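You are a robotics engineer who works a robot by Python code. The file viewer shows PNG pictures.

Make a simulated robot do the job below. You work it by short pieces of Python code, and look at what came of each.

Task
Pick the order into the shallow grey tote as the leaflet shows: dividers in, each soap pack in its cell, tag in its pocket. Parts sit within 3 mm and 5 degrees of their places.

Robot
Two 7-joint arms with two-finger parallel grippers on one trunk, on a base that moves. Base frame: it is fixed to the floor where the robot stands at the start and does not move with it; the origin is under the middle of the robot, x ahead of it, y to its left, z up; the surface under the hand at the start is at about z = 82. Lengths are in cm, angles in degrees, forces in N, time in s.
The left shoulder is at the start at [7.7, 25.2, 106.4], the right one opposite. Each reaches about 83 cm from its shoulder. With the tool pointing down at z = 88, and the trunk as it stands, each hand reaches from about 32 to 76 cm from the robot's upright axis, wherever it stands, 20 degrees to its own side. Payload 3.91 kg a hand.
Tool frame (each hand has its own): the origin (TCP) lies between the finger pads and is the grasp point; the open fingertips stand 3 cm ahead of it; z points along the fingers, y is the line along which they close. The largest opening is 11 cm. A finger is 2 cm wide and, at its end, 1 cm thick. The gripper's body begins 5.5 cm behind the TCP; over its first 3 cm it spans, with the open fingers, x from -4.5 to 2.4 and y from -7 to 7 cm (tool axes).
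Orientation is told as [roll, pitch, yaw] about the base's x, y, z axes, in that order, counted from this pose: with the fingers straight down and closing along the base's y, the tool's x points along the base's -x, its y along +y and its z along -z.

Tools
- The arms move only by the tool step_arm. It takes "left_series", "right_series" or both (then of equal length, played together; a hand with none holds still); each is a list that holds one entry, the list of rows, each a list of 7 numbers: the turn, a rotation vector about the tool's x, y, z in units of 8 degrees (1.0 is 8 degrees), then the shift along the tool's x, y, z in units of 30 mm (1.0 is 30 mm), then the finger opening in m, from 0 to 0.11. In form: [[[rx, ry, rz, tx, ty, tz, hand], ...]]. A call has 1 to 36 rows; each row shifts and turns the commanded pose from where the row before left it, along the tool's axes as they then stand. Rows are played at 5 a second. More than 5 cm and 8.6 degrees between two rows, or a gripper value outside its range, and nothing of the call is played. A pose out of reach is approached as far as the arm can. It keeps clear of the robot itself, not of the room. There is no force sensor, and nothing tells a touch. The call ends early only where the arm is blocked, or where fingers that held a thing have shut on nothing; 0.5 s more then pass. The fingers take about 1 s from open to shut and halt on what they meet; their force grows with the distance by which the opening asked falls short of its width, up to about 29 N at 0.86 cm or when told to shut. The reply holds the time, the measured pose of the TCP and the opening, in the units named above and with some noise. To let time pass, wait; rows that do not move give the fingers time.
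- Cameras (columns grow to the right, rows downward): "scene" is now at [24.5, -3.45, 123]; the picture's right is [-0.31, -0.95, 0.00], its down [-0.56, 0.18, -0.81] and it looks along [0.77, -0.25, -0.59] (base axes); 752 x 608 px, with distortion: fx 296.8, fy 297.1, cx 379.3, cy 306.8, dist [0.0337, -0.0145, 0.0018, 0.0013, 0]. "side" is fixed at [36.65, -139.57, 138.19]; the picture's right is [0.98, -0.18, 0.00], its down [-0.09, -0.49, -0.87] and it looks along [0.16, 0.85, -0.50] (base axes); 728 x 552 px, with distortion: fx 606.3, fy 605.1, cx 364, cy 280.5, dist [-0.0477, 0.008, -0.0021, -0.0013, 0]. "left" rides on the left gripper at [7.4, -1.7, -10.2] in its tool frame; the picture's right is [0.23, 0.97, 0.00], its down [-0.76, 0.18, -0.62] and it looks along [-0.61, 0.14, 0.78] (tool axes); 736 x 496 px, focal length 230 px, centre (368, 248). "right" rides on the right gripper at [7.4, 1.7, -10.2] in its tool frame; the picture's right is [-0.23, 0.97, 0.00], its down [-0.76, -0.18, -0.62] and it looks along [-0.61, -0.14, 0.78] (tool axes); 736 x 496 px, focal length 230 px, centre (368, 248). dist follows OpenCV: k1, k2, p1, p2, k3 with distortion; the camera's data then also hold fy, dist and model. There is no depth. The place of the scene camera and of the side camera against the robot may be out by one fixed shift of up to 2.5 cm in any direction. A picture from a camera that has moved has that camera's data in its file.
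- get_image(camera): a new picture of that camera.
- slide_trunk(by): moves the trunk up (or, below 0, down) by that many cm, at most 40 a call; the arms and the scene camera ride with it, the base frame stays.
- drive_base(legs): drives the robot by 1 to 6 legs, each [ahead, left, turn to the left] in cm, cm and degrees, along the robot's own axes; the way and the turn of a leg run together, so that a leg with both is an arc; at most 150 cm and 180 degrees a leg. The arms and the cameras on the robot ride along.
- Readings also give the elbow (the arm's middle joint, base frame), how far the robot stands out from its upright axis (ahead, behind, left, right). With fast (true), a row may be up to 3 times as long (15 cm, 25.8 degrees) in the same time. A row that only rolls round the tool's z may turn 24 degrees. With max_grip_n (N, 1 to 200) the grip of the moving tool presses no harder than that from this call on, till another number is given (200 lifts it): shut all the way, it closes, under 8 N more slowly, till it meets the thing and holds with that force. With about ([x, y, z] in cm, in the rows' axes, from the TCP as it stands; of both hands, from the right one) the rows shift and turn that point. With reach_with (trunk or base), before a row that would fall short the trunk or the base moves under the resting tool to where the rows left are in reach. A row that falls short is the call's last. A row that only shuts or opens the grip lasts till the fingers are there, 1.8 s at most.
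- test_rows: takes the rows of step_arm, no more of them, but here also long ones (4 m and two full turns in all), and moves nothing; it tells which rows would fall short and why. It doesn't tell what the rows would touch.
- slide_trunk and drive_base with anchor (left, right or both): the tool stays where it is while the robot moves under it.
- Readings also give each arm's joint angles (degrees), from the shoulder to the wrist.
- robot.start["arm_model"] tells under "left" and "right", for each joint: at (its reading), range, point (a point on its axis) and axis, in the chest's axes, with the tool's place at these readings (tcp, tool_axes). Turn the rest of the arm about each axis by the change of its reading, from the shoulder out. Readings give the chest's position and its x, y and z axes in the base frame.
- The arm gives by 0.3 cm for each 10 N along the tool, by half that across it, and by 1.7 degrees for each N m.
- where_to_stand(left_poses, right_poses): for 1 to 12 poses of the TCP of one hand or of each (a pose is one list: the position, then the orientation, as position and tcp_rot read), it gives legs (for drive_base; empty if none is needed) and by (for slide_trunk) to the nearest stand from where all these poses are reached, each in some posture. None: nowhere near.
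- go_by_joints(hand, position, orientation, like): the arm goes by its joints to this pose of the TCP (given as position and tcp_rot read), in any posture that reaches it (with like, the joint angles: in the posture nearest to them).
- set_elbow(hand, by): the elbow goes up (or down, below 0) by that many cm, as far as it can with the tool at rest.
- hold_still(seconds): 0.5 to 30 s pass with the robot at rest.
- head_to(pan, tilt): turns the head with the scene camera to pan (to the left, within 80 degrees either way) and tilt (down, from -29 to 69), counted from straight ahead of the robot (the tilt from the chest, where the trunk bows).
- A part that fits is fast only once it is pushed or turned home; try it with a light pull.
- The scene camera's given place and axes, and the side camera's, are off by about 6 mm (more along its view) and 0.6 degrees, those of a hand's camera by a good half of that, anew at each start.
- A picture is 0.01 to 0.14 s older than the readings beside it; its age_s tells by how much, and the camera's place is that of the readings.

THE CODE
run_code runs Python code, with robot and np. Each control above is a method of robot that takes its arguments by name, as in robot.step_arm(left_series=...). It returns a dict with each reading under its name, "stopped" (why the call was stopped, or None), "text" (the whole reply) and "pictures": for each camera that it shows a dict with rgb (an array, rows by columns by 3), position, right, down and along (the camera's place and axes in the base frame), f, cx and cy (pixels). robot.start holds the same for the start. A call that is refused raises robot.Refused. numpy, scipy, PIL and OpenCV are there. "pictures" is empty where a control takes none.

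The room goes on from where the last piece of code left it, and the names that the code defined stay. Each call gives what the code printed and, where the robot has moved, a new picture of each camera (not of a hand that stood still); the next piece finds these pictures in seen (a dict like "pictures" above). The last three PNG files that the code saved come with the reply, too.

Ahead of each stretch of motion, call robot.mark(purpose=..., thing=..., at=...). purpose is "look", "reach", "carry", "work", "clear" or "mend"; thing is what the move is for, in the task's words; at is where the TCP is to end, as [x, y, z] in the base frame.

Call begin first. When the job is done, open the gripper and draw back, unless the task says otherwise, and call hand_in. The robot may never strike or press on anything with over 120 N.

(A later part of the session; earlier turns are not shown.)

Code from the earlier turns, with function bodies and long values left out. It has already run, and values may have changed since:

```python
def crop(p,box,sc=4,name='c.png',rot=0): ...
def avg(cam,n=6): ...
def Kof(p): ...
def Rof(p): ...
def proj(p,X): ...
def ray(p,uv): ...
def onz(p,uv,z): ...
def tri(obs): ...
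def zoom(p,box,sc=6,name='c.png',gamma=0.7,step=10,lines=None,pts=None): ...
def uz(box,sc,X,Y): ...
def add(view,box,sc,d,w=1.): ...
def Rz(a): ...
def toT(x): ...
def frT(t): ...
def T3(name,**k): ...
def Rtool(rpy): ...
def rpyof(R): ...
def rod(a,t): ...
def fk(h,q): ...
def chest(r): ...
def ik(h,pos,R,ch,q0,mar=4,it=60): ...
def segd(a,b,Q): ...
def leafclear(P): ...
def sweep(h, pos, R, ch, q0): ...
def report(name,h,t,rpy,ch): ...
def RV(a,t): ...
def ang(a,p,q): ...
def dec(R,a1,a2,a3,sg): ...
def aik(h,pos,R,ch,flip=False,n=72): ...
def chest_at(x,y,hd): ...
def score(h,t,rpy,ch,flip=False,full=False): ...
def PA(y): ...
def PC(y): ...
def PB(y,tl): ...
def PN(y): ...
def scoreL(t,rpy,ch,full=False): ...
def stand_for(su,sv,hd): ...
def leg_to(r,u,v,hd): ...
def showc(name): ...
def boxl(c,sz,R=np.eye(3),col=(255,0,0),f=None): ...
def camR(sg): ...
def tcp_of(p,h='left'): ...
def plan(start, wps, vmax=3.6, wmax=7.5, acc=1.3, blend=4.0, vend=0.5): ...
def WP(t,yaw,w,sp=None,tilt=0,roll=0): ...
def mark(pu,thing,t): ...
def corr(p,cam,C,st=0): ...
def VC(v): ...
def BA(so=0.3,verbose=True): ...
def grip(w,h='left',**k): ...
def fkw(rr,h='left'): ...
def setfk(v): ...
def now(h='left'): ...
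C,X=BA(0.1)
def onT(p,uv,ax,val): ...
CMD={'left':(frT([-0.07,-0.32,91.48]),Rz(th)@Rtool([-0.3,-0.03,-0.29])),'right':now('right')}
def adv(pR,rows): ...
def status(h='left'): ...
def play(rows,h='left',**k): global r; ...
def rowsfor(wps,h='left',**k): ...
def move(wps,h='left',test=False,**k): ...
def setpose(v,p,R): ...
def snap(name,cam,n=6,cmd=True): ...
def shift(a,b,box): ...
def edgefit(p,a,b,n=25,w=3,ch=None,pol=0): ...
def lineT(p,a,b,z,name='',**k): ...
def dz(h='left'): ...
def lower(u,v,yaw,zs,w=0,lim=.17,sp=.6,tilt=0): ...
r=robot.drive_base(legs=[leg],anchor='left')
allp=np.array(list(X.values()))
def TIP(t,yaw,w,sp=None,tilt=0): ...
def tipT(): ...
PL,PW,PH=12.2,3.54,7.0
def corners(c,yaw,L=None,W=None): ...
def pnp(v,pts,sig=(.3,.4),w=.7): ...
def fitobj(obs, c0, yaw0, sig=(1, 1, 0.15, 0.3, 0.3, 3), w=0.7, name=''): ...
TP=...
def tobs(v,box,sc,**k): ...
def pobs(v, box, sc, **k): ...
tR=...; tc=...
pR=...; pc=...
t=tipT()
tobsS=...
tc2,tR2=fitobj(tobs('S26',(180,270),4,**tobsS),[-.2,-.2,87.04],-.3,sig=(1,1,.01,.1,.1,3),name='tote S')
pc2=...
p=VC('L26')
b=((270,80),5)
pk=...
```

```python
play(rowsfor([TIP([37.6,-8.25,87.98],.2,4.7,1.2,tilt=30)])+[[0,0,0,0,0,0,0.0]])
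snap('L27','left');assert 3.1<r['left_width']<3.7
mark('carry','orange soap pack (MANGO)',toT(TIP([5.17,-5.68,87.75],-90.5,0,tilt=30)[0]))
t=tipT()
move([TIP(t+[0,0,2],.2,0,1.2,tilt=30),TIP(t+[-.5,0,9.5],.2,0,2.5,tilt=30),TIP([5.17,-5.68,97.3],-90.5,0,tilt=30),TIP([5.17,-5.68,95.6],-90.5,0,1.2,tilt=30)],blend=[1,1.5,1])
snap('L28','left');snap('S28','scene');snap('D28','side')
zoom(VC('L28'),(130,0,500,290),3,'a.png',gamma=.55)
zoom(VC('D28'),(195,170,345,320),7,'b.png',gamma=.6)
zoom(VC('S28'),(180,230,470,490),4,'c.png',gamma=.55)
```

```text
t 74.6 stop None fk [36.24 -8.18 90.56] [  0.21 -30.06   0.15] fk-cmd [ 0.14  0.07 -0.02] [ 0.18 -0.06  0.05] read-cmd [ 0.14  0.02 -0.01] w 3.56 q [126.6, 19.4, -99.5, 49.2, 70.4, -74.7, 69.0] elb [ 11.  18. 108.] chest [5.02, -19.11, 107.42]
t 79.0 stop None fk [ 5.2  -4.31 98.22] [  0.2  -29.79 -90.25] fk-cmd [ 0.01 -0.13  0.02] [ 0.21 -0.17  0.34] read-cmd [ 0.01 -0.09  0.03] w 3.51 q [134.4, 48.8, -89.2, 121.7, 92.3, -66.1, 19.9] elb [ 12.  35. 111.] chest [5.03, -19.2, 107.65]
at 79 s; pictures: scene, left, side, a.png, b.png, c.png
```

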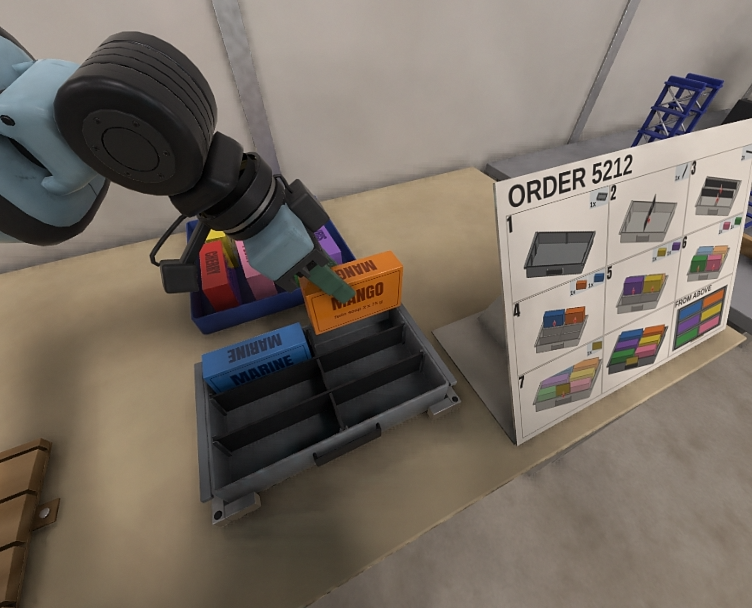

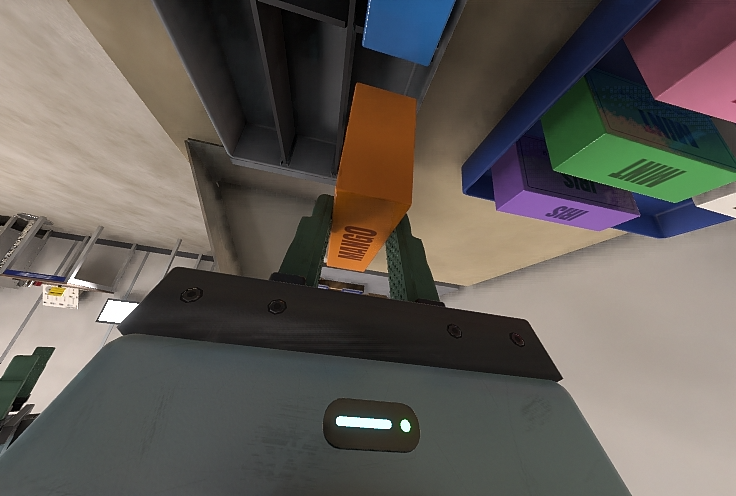

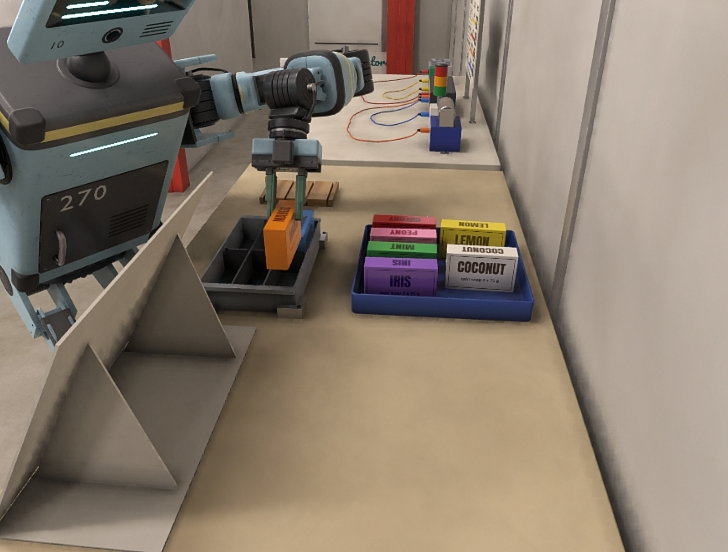

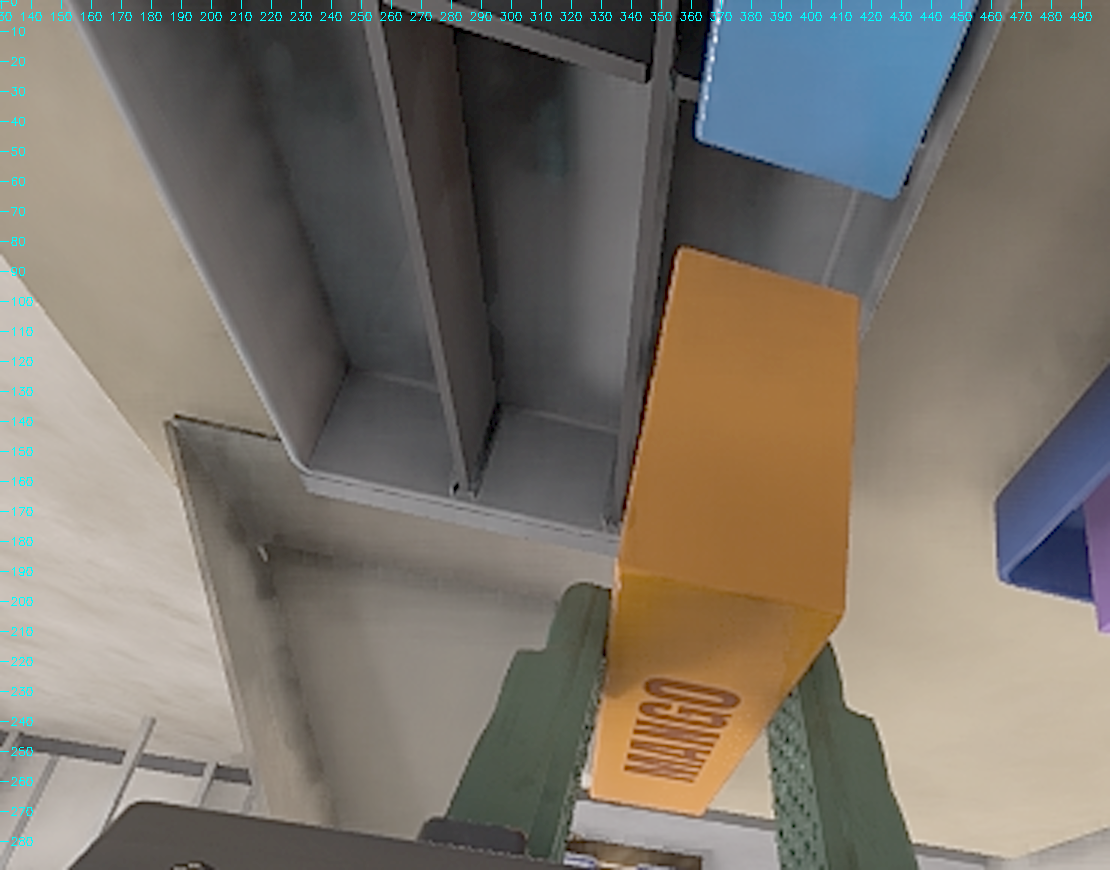

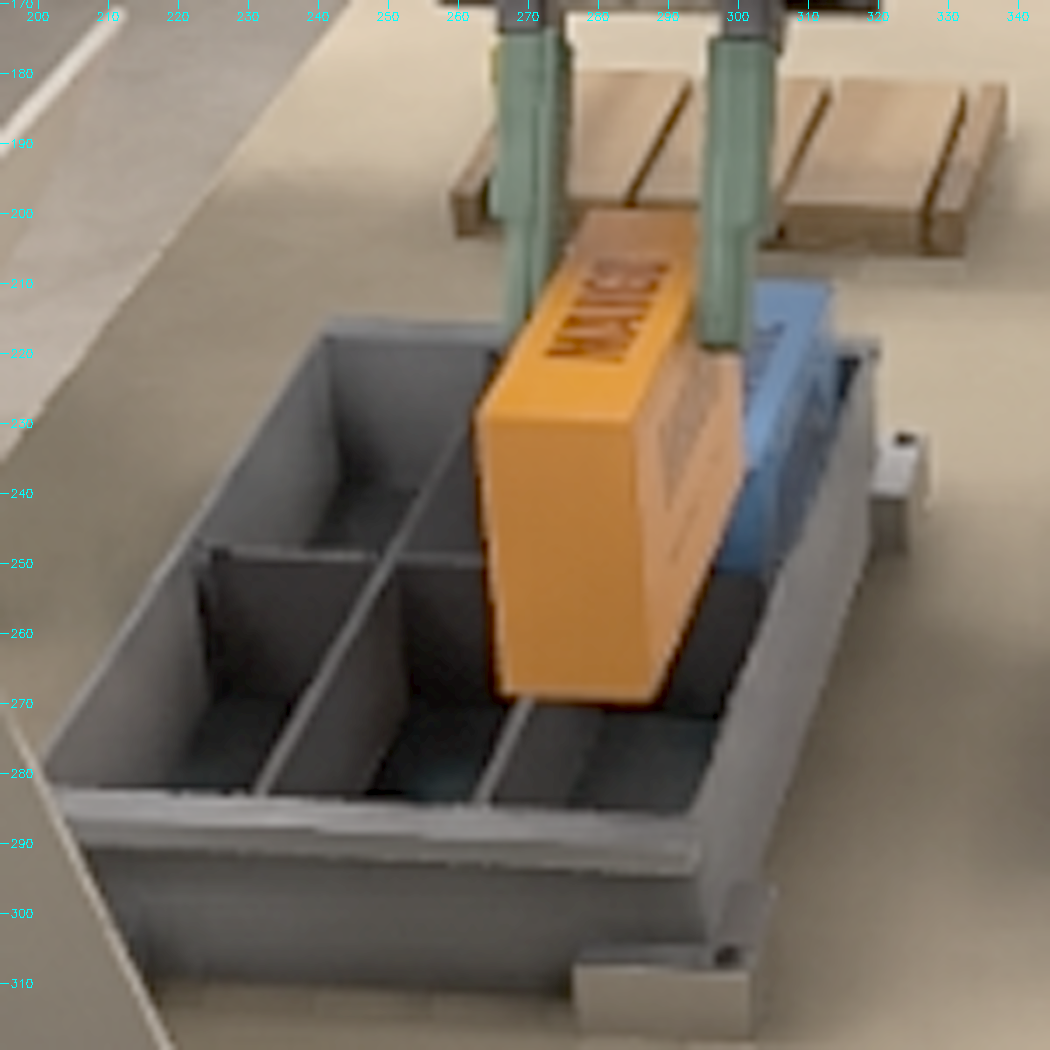

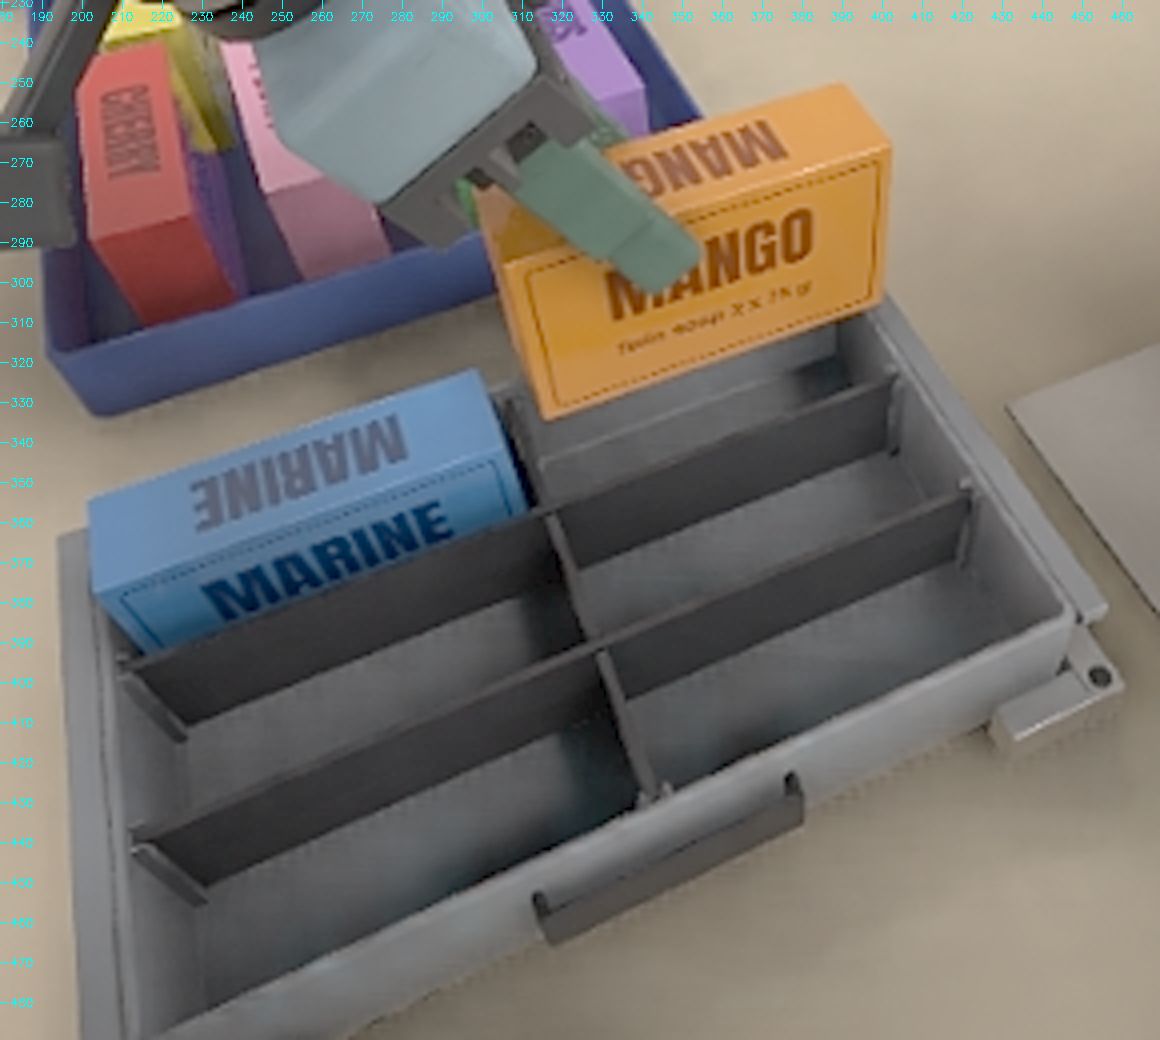

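```python
TP.update(flFR=(-7.9,-13.37,-4.58),R1=(-2.7,-13.2,-.3),R2=(2.7,-13.2,-.3),L1=(-2.7,13.2,-.3),L2=(2.7,13.2,-.3))
tc,tR=fitobj(tobs('L28',(130,0),3,xB=(658,80),inFR=(305,468),fFR=(306,490),R1a=(455,488),R1=(468,488),flFR=(349,367),R2a=(607,522)),[-.17,-.2,87.02],-.35,sig=(1,1,.1,.2,.2,.4),name='tote L')
pc,pR=fitobj(pobs('L28',(130,0),3,bFL=(679,246),bBL=(859,295),tFL=(616,565),tBL=(846,614),tFR=(590,797),tBR=(702,816)),[5.17,-7,97.25],-.5,sig=(1,1,.3,2,.5,.4),name='pack L')
print('rel',(pc-tc)@tR,(pc-pR[:,2]*3.5-tc)@tR)
for q in[(693,140),(897,200)]: print('marine corner',(onT(VC('L28'),uz((130,0),3,*q),2,tc[2]+2.43)-tc)@tR)
lineT(VC('L28'),uz((130,0),3,72,4),uz((130,0),3,285,450),tc[2]-.03,'front wall');lineT(VC('L28'),uz((130,0),3,1012,4),uz((130,0),3,870,325),tc[2]-.03,'back wall')
tc2,_=fitobj(tobs('S28',(180,230),4,fFR=(1108,604),fBL=(56,536),xF=(600,648),xB=(550,510),inFR=(1065,611))+tobs('D28',(195,170),7,xF=(391,556),fBL=(880,342),fFL=(327,317),fBR=(693,853)),[-.2,-.2,87.04],-.3,name='tote SD')
pc2,pR2=fitobj(pobs('S28',(180,230),4,bFL=(546,420),bFR=(885,303),tFR=(893,145),tBR=(843,83),tFL=(498,262))+pobs('D28',(195,170),7,tFR=(477,414),tBR=(632,421),bFR=(499,697),bBR=(651,704),tFL=(589,209)),[5.17,-7,97.25],-.3,sig=(1,1,.3,2,1,1),name='pack SD')
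print('rel',(pc2-tc2)@tR,(pc2-pR2[:,2]*3.5-tc2)@tR)
```

```text
tote L c [-0.21 -0.28 87.02] tilt u,v [0.08 0.08] yaw -0.46 res [ 0.2 -0.3  0.8 -0.9  1.6 -0.6 -0.8  0.8 -1.3  0.2  0.1  0.6 -0.6  0.6]
pack L c [ 5.17 -7.05 97.19] tilt u,v [-0.03  0.28] yaw -0.54 res [-0.5  0.   0.8  0.8 -0.5 -0.1  0.4 -0.1 -0.1 -0.1  0.2 -0.3]
rel [ 5.42 -6.71 10.2 ] [ 5.41 -6.72  6.7 ]
marine corner [3.61 0.66 2.43]
marine corner [7.26 0.69 2.44]
front wall [-8.43 -1.7  86.99] [ -8.59 -12.94  86.99] ang -0.84
back wall [ 8.17  2.22 86.99] [ 8.12 -3.68 86.99] ang -0.50
tote SD c [-0.19 -0.23 87.03] tilt u,v [0.11 0.1 ] yaw -0.15 res [-0.4 -0.   0.1  0.3 -0.2 -0.9 -0.6 -0.6  0.4  0.2 -0.6  0.7 -0.  -0.2 -0.1  0.5 -0.6 -0.1]
pack SD c [ 5.24 -7.1  97.08] tilt u,v [0.42 0.73] yaw -0.35 res [-0.7 -0.2 -0.8 -0.5 -0.  -0.2 -0.3 -0.5  1.1  0.6 -0.3  0.8 -0.3  0.9 -0.3 -0.7 -0.6 -0.6  0.3  0.4]
rel [ 5.47 -6.81 10.06] [ 5.43 -6.79  6.56]
at 79 s; pictures: none, as the robot has not moved
```

```python
def setdown(u,v,z,yaw,tilt):
    t=tipT()
    move([TIP([u,v,t[2]-.5],yaw,0,1.0,tilt=tilt),TIP([u,v,z+.8],yaw,0,1.4,tilt=tilt),TIP([u,v,z],yaw,0,.45,tilt=tilt)],blend=.2,vend=.3)
setdown(5.15,-5.70,87.83,-90.45,30)
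snap('L29','left');snap('S29','scene');snap('D29','side')
assert dz()<.3
mark('clear','orange soap pack (MANGO)',toT(CMD['left'][0])+[0,0,4])
play([[0,0,0,0,0,0,.047]])
mark('reach','yellow soap pack (LEMON)',toT(TIP([38.2,8.45,87.75],-3.6,4,tilt=15)[0]))
t=tipT()
move([TIP(t+[0,0,5.3],-90.45,4.7,2,tilt=30),TIP([37.3,8.45,93.2],-3.6,4.7,tilt=15),TIP([38.0,8.45,91.0],-3.6,4.7,1.5,tilt=15)],blend=2.5)
snap('L30','left');snap('S30','scene');snap('D30','side')
zoom(VC('L30'),(270,60,490,290),5,'a.png',pts=allp,gamma=.8)
zoom(VC('S30'),(180,270,470,530),4,'c.png',gamma=.55)
```

```text
t 80.8 stop None fk [ 5.23 -4.44 90.63] [  0.24 -30.04 -90.2 ] fk-cmd [ 0.07 -0.24  0.2 ] [-0.04 -0.21  0.36] read-cmd [-0.08 -0.05  0.11] w 3.51 q [125.5, 49.3, -93.1, 123.5, 80.6, -60.2, 22.0] elb [ 12.  35. 108.] chest [5.0, -19.19, 107.65]
t 81.5 stop None fk [ 5.21 -4.27 90.46] [  0.22 -29.86 -90.15] fk-cmd [ 0.05 -0.07  0.03] [ 0.14 -0.19  0.41] read-cmd [0.08 0.05 0.08] w 4.75 q [127.0, 49.4, -94.6, 123.6, 81.1, -59.5, 22.1] elb [ 12.  35. 108.] chest [4.97, -19.15, 107.47]
t 85.4 stop None fk [37.24  8.54 93.77] [ -0.03 -14.96  -3.65] fk-cmd [ 0.02  0.04 -0.13] [-0.03  0.05 -0.06] read-cmd [ 0.    0.08 -0.23] w 4.75 q [132.3, 44.3, -98.0, 65.0, 85.2, -83.0, 52.1] elb [ 13.  32. 111.] chest [4.94, -19.17, 107.44]
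at 85 s; pictures: scene, left, side, a.png, c.png
```

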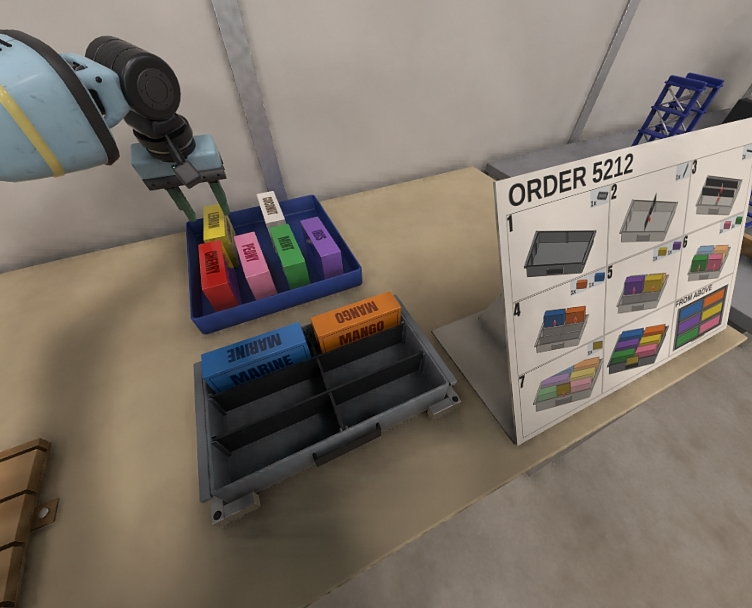

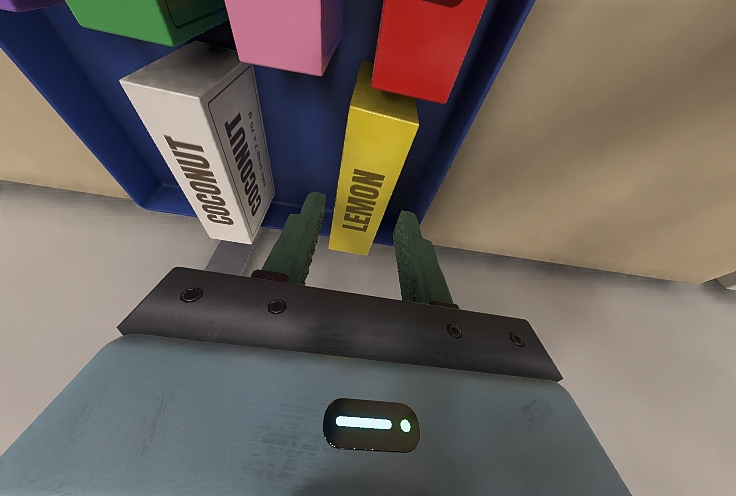

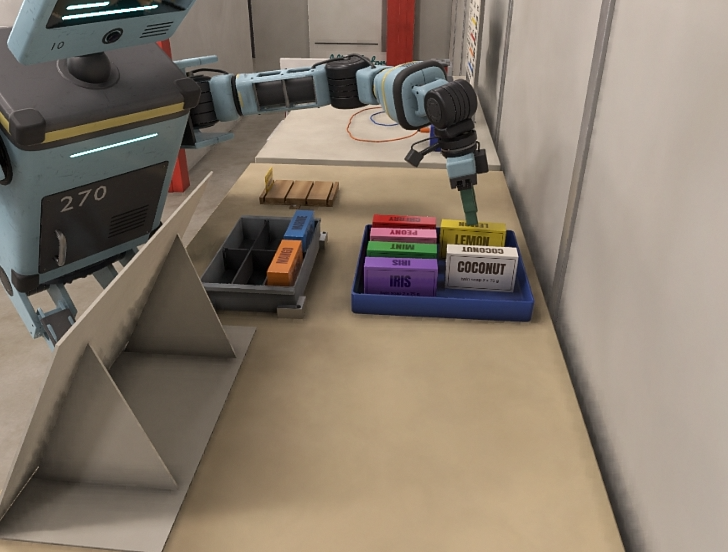

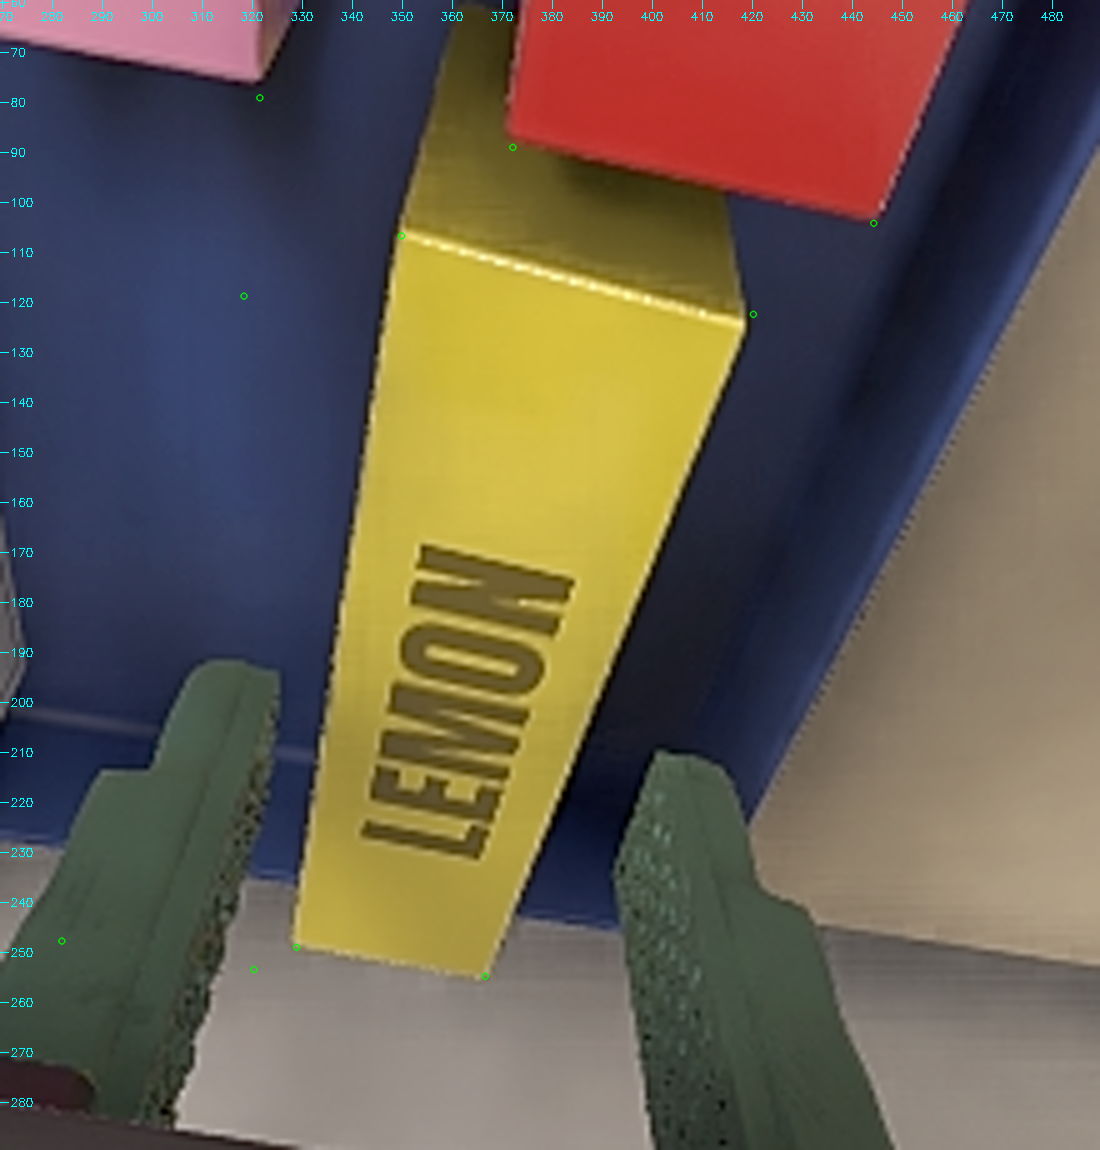

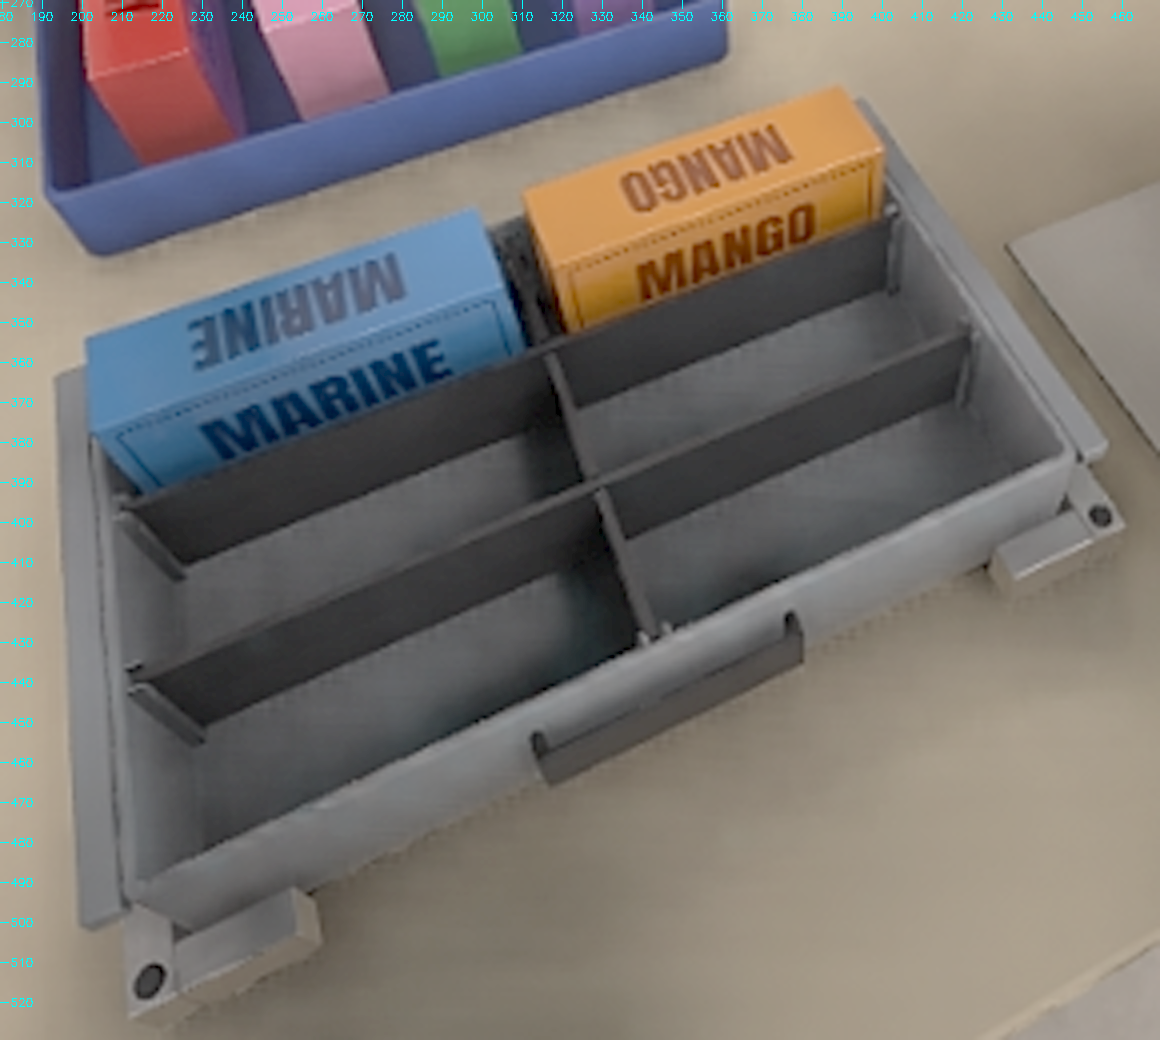

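```python
tobsS=dict(fFL=(81,926),fFR=(1108,444),fBR=(862,97),fBL=(54,375),xF=(598,486),xB=(549,349),inFL=(135,885),inFR=(1065,451))
tc2,tR2=fitobj(tobs('S30',(180,270),4,**tobsS),[-.2,-.2,87.04],-.3,sig=(1,1,.01,.1,.1,3),name='tote S')
pc2,_=fitobj(pobs('S30',(180,270),4,tFL=(549,257),tBL=(522,190),tFR=(885,147),tBR=(843,84)),[5.2,-7,89.47],-.3,sig=(1,1,.03,.1,.1,3),name='pack S')
print((pc2-tc2)@tR2)
def traypack(v,box,sc,c0,yaw0,**k):
    sg=dict(FR=(-1,-1),FL=(-1,1),BL=(1,1),BR=(1,-1))
    c,R=fitobj([(VC(v),(sg[n][0]*PL/2,sg[n][1]*PW/2,0),uz(box,sc,*q)) for n,q in k.items()],c0,yaw0,sig=(1,1,.15,.2,.2,2),name='tray pack');return c,np.degrees(np.arctan2(R[1,0],R[0,0]))
c,yw=traypack('L30',(270,60),5,[38.3,8.4,89.5],-3.6,FR=(399,227),FL=(747,319),BL=(485,980),BR=(291,945))
zoom(VC('L29'),(30,0,530,290),2.5,'a.png',gamma=.55)
zoom(VC('D30'),(235,195,335,305),9,'b.png',gamma=.6)
```

```text
tote S c [-0.2  -0.23 87.04] tilt u,v [ 0. -0.] yaw -0.23 res [-0.2 -0.  -0.3 -0.   0.4  0.2  0.   0.3  0.  -0.5 -0.6 -0.6  0.2  0.2  0.5  0.1]
pack S c [ 5.32 -7.3  89.47] tilt u,v [0.   0.01] yaw -1.37 res [ 0.1  1.2 -0.2 -1.1  0.1  0.2 -0.1 -0.3]
[ 5.55 -7.05  2.43]
tray pack c [38.26  8.37 89.63] tilt u,v [-0.01 -0.01] yaw -3.80 res [ 0.1 -0.2 -0.2  0.2 -0.2 -0.1  0.3 -0. ]
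at 85 s; pictures: a.png, b.png
```

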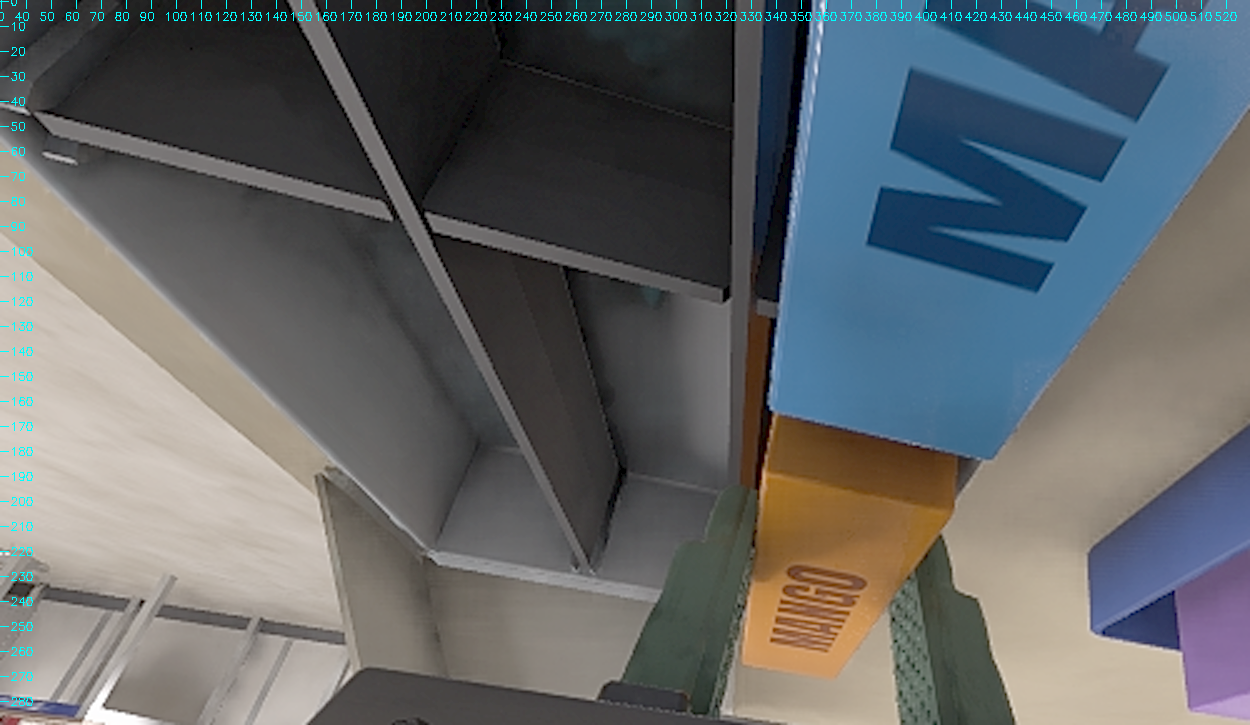

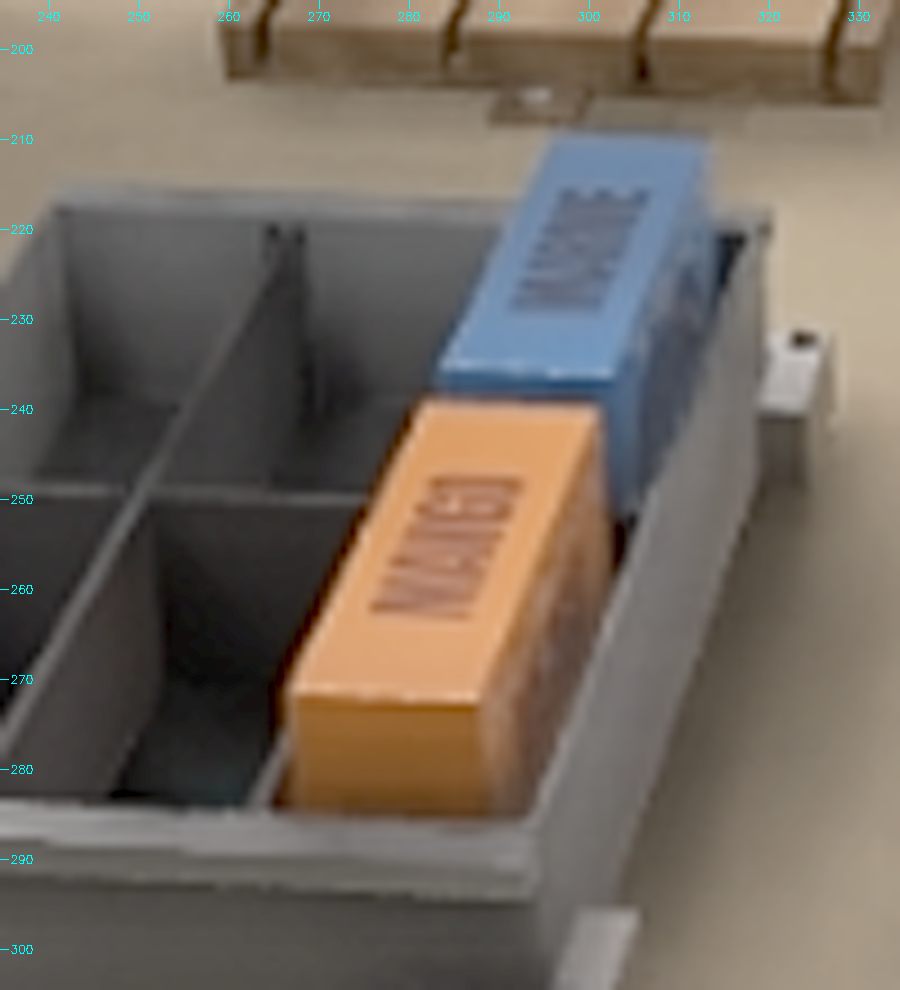

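```python
tc,tR=fitobj(tobs('L29',(30,0),2.5,xF=(410,216),xB=(741,299),sF=(43,120),inFR=(433,549),R1=(586,568),flFR=(480,440)),[-.17,-.2,86.9],-.35,sig=(1,1,.2,.3,.3,.4),name='tote L')
pc,pR=fitobj(pobs('L29',(30,0),2.5,tFL=(763,470),tBL=(955,511),tFR=(742,664),tBR=(835,679))+pobs('L29',(130,0),3,bFL=(679,246),bBL=(859,295)),[5.17,-7,89.4],-.5,sig=(1,1,.3,2,.5,.4),name='pack L')
print('rel',(pc-tc)@tR,(pc-pR[:,2]*3.5-tc)@tR)
mc,_=fitobj(pobs('L29',(30,0),2.5,tFR=(767,412),tBR=(991,461)),[5.27,6.6,89.4],-.5,sig=(1,1,.3,.1,.1,.4),name='marine L');print((mc-tc)@tR)
zoom(VC('S29'),(285,280,425,375),8,'a.png',gamma=.6)
zoom(VC('S30'),(285,280,425,375),8,'b.png',gamma=.6)
print('mango',shift('S29','S30',(365,290,405,325)),'tote',shift('S29','S30',(400,340,460,410)),'side',shift('D29','D30',(264,258,292,282)))
```

```text
tote L c [-0.14 -0.06 86.94] tilt u,v [-0.09 -0.02] yaw -0.57 res [-0.4 -0.6  0.4  0.3  0.1  0.3  0.4 -0.4 -0.1 -0.8 -0.2  2. ]
pack L c [ 5.15 -7.08 89.4 ] tilt u,v [-0.03  0.29] yaw -0.47 res [-0.4 -0.1  0.3 -0.2 -0.2 -0.2  0.2 -0.1 -0.5 -0.   0.8  0.7]
rel [ 5.36 -6.97  2.44] [ 5.34 -6.97 -1.06]
marine L c [ 5.24  6.65 89.43] tilt u,v [-0.    0.01] yaw -0.37 res [ 0.1 -0.4 -0.1  0.4]
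[5.31 6.76 2.49]
mango [-0.16 -0.38  0.99] tote [ 0.15 -0.2   1.  ] side [ 0.01 -0.31  0.98]
at 85 s; pictures: a.png, b.png
```

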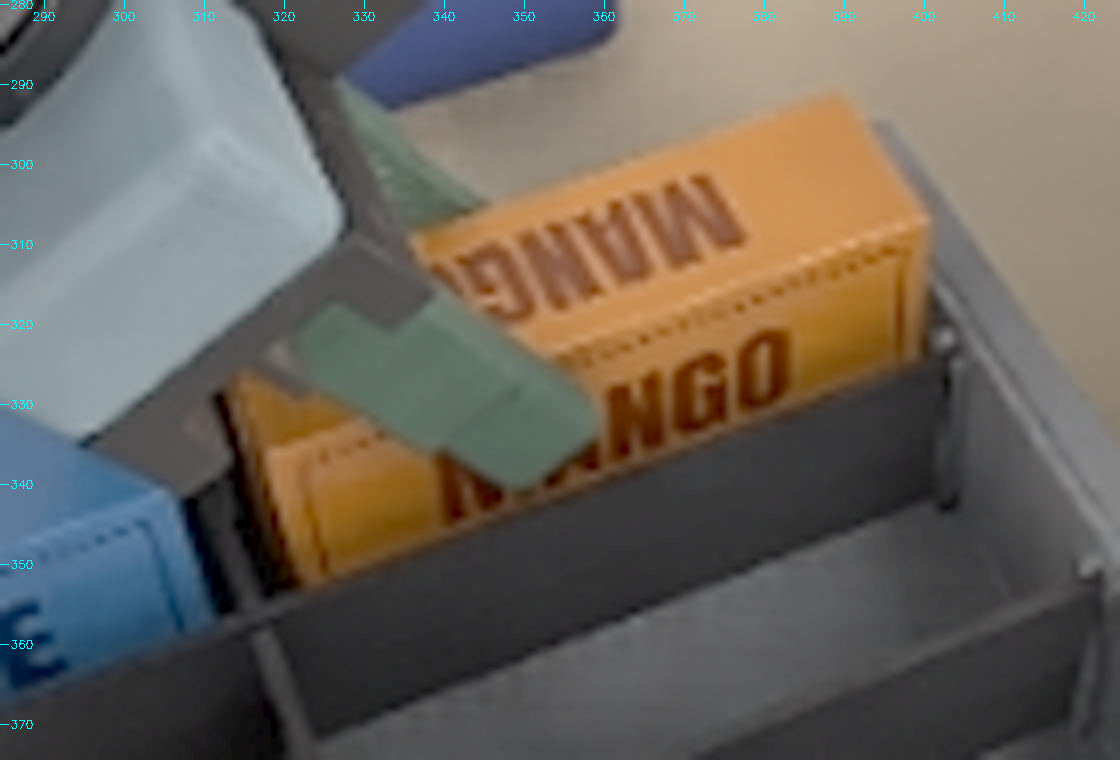

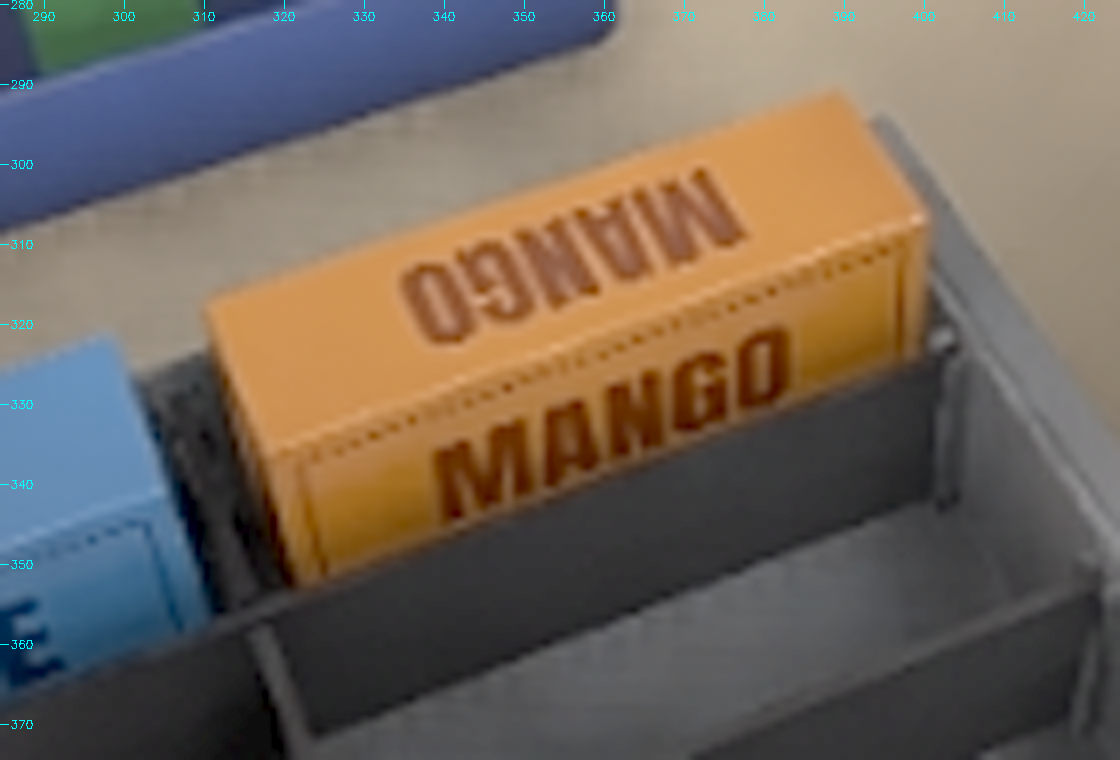

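```python
play(rowsfor([TIP([38.3,8.37,87.85],-3.8,4.7,1.2,tilt=15)])+[[0,0,0,0,0,0,0.0]])
snap('L31','left');assert 3.1<r['left_width']<3.7
mark('carry','yellow soap pack (LEMON)',toT(TIP([-.22,-7.0,87.7],-90.45,0,tilt=15)[0]))
t=tipT()
move([TIP(t+[0,0,2],-3.8,0,1.2,tilt=15),TIP(t+[0,0,9.5],-3.8,0,2.5,tilt=15),TIP([-.22,-7.0,97.3],-90.45,0,tilt=15),TIP([-.22,-7.0,93.0],-90.45,0,1.4,tilt=15)],blend=[1,1.5,1.5])
snap('L32','left');snap('S32','scene');snap('D32','side')
zoom(VC('L32'),(200,0,600,290),3,'a.png',gamma=.55)
zoom(VC('D32'),(195,170,345,320),7,'b.png',gamma=.6)
zoom(VC('S32'),(180,250,470,510),4,'c.png',gamma=.55)
```

```text
t 87.1 stop None fk [37.5   8.45 90.64] [ -0.11 -14.95  -3.55] fk-cmd [-0.02  0.03 -0.11] [-0.11  0.06  0.22] read-cmd [-0.04  0.07 -0.1 ] w 3.53 q [129.0, 44.3, -97.9, 64.8, 84.0, -80.0, 52.6] elb [ 13.  32. 109.] chest [4.93, -19.16, 107.44]
t 91.7 stop None fk [-0.19 -6.37 95.83] [  0.18 -14.93 -90.14] fk-cmd [ 0.03 -0.15 -0.07] [ 0.07 -0.18  0.36] read-cmd [ 0.1   0.01 -0.04] w 3.52 q [134.0, 34.4, -89.1, 118.2, 94.8, -79.1, 29.5] elb [ 12.  27. 113.] chest [4.94, -19.16, 107.47]
at 92 s; pictures: scene, left, side, a.png, b.png, c.png
```

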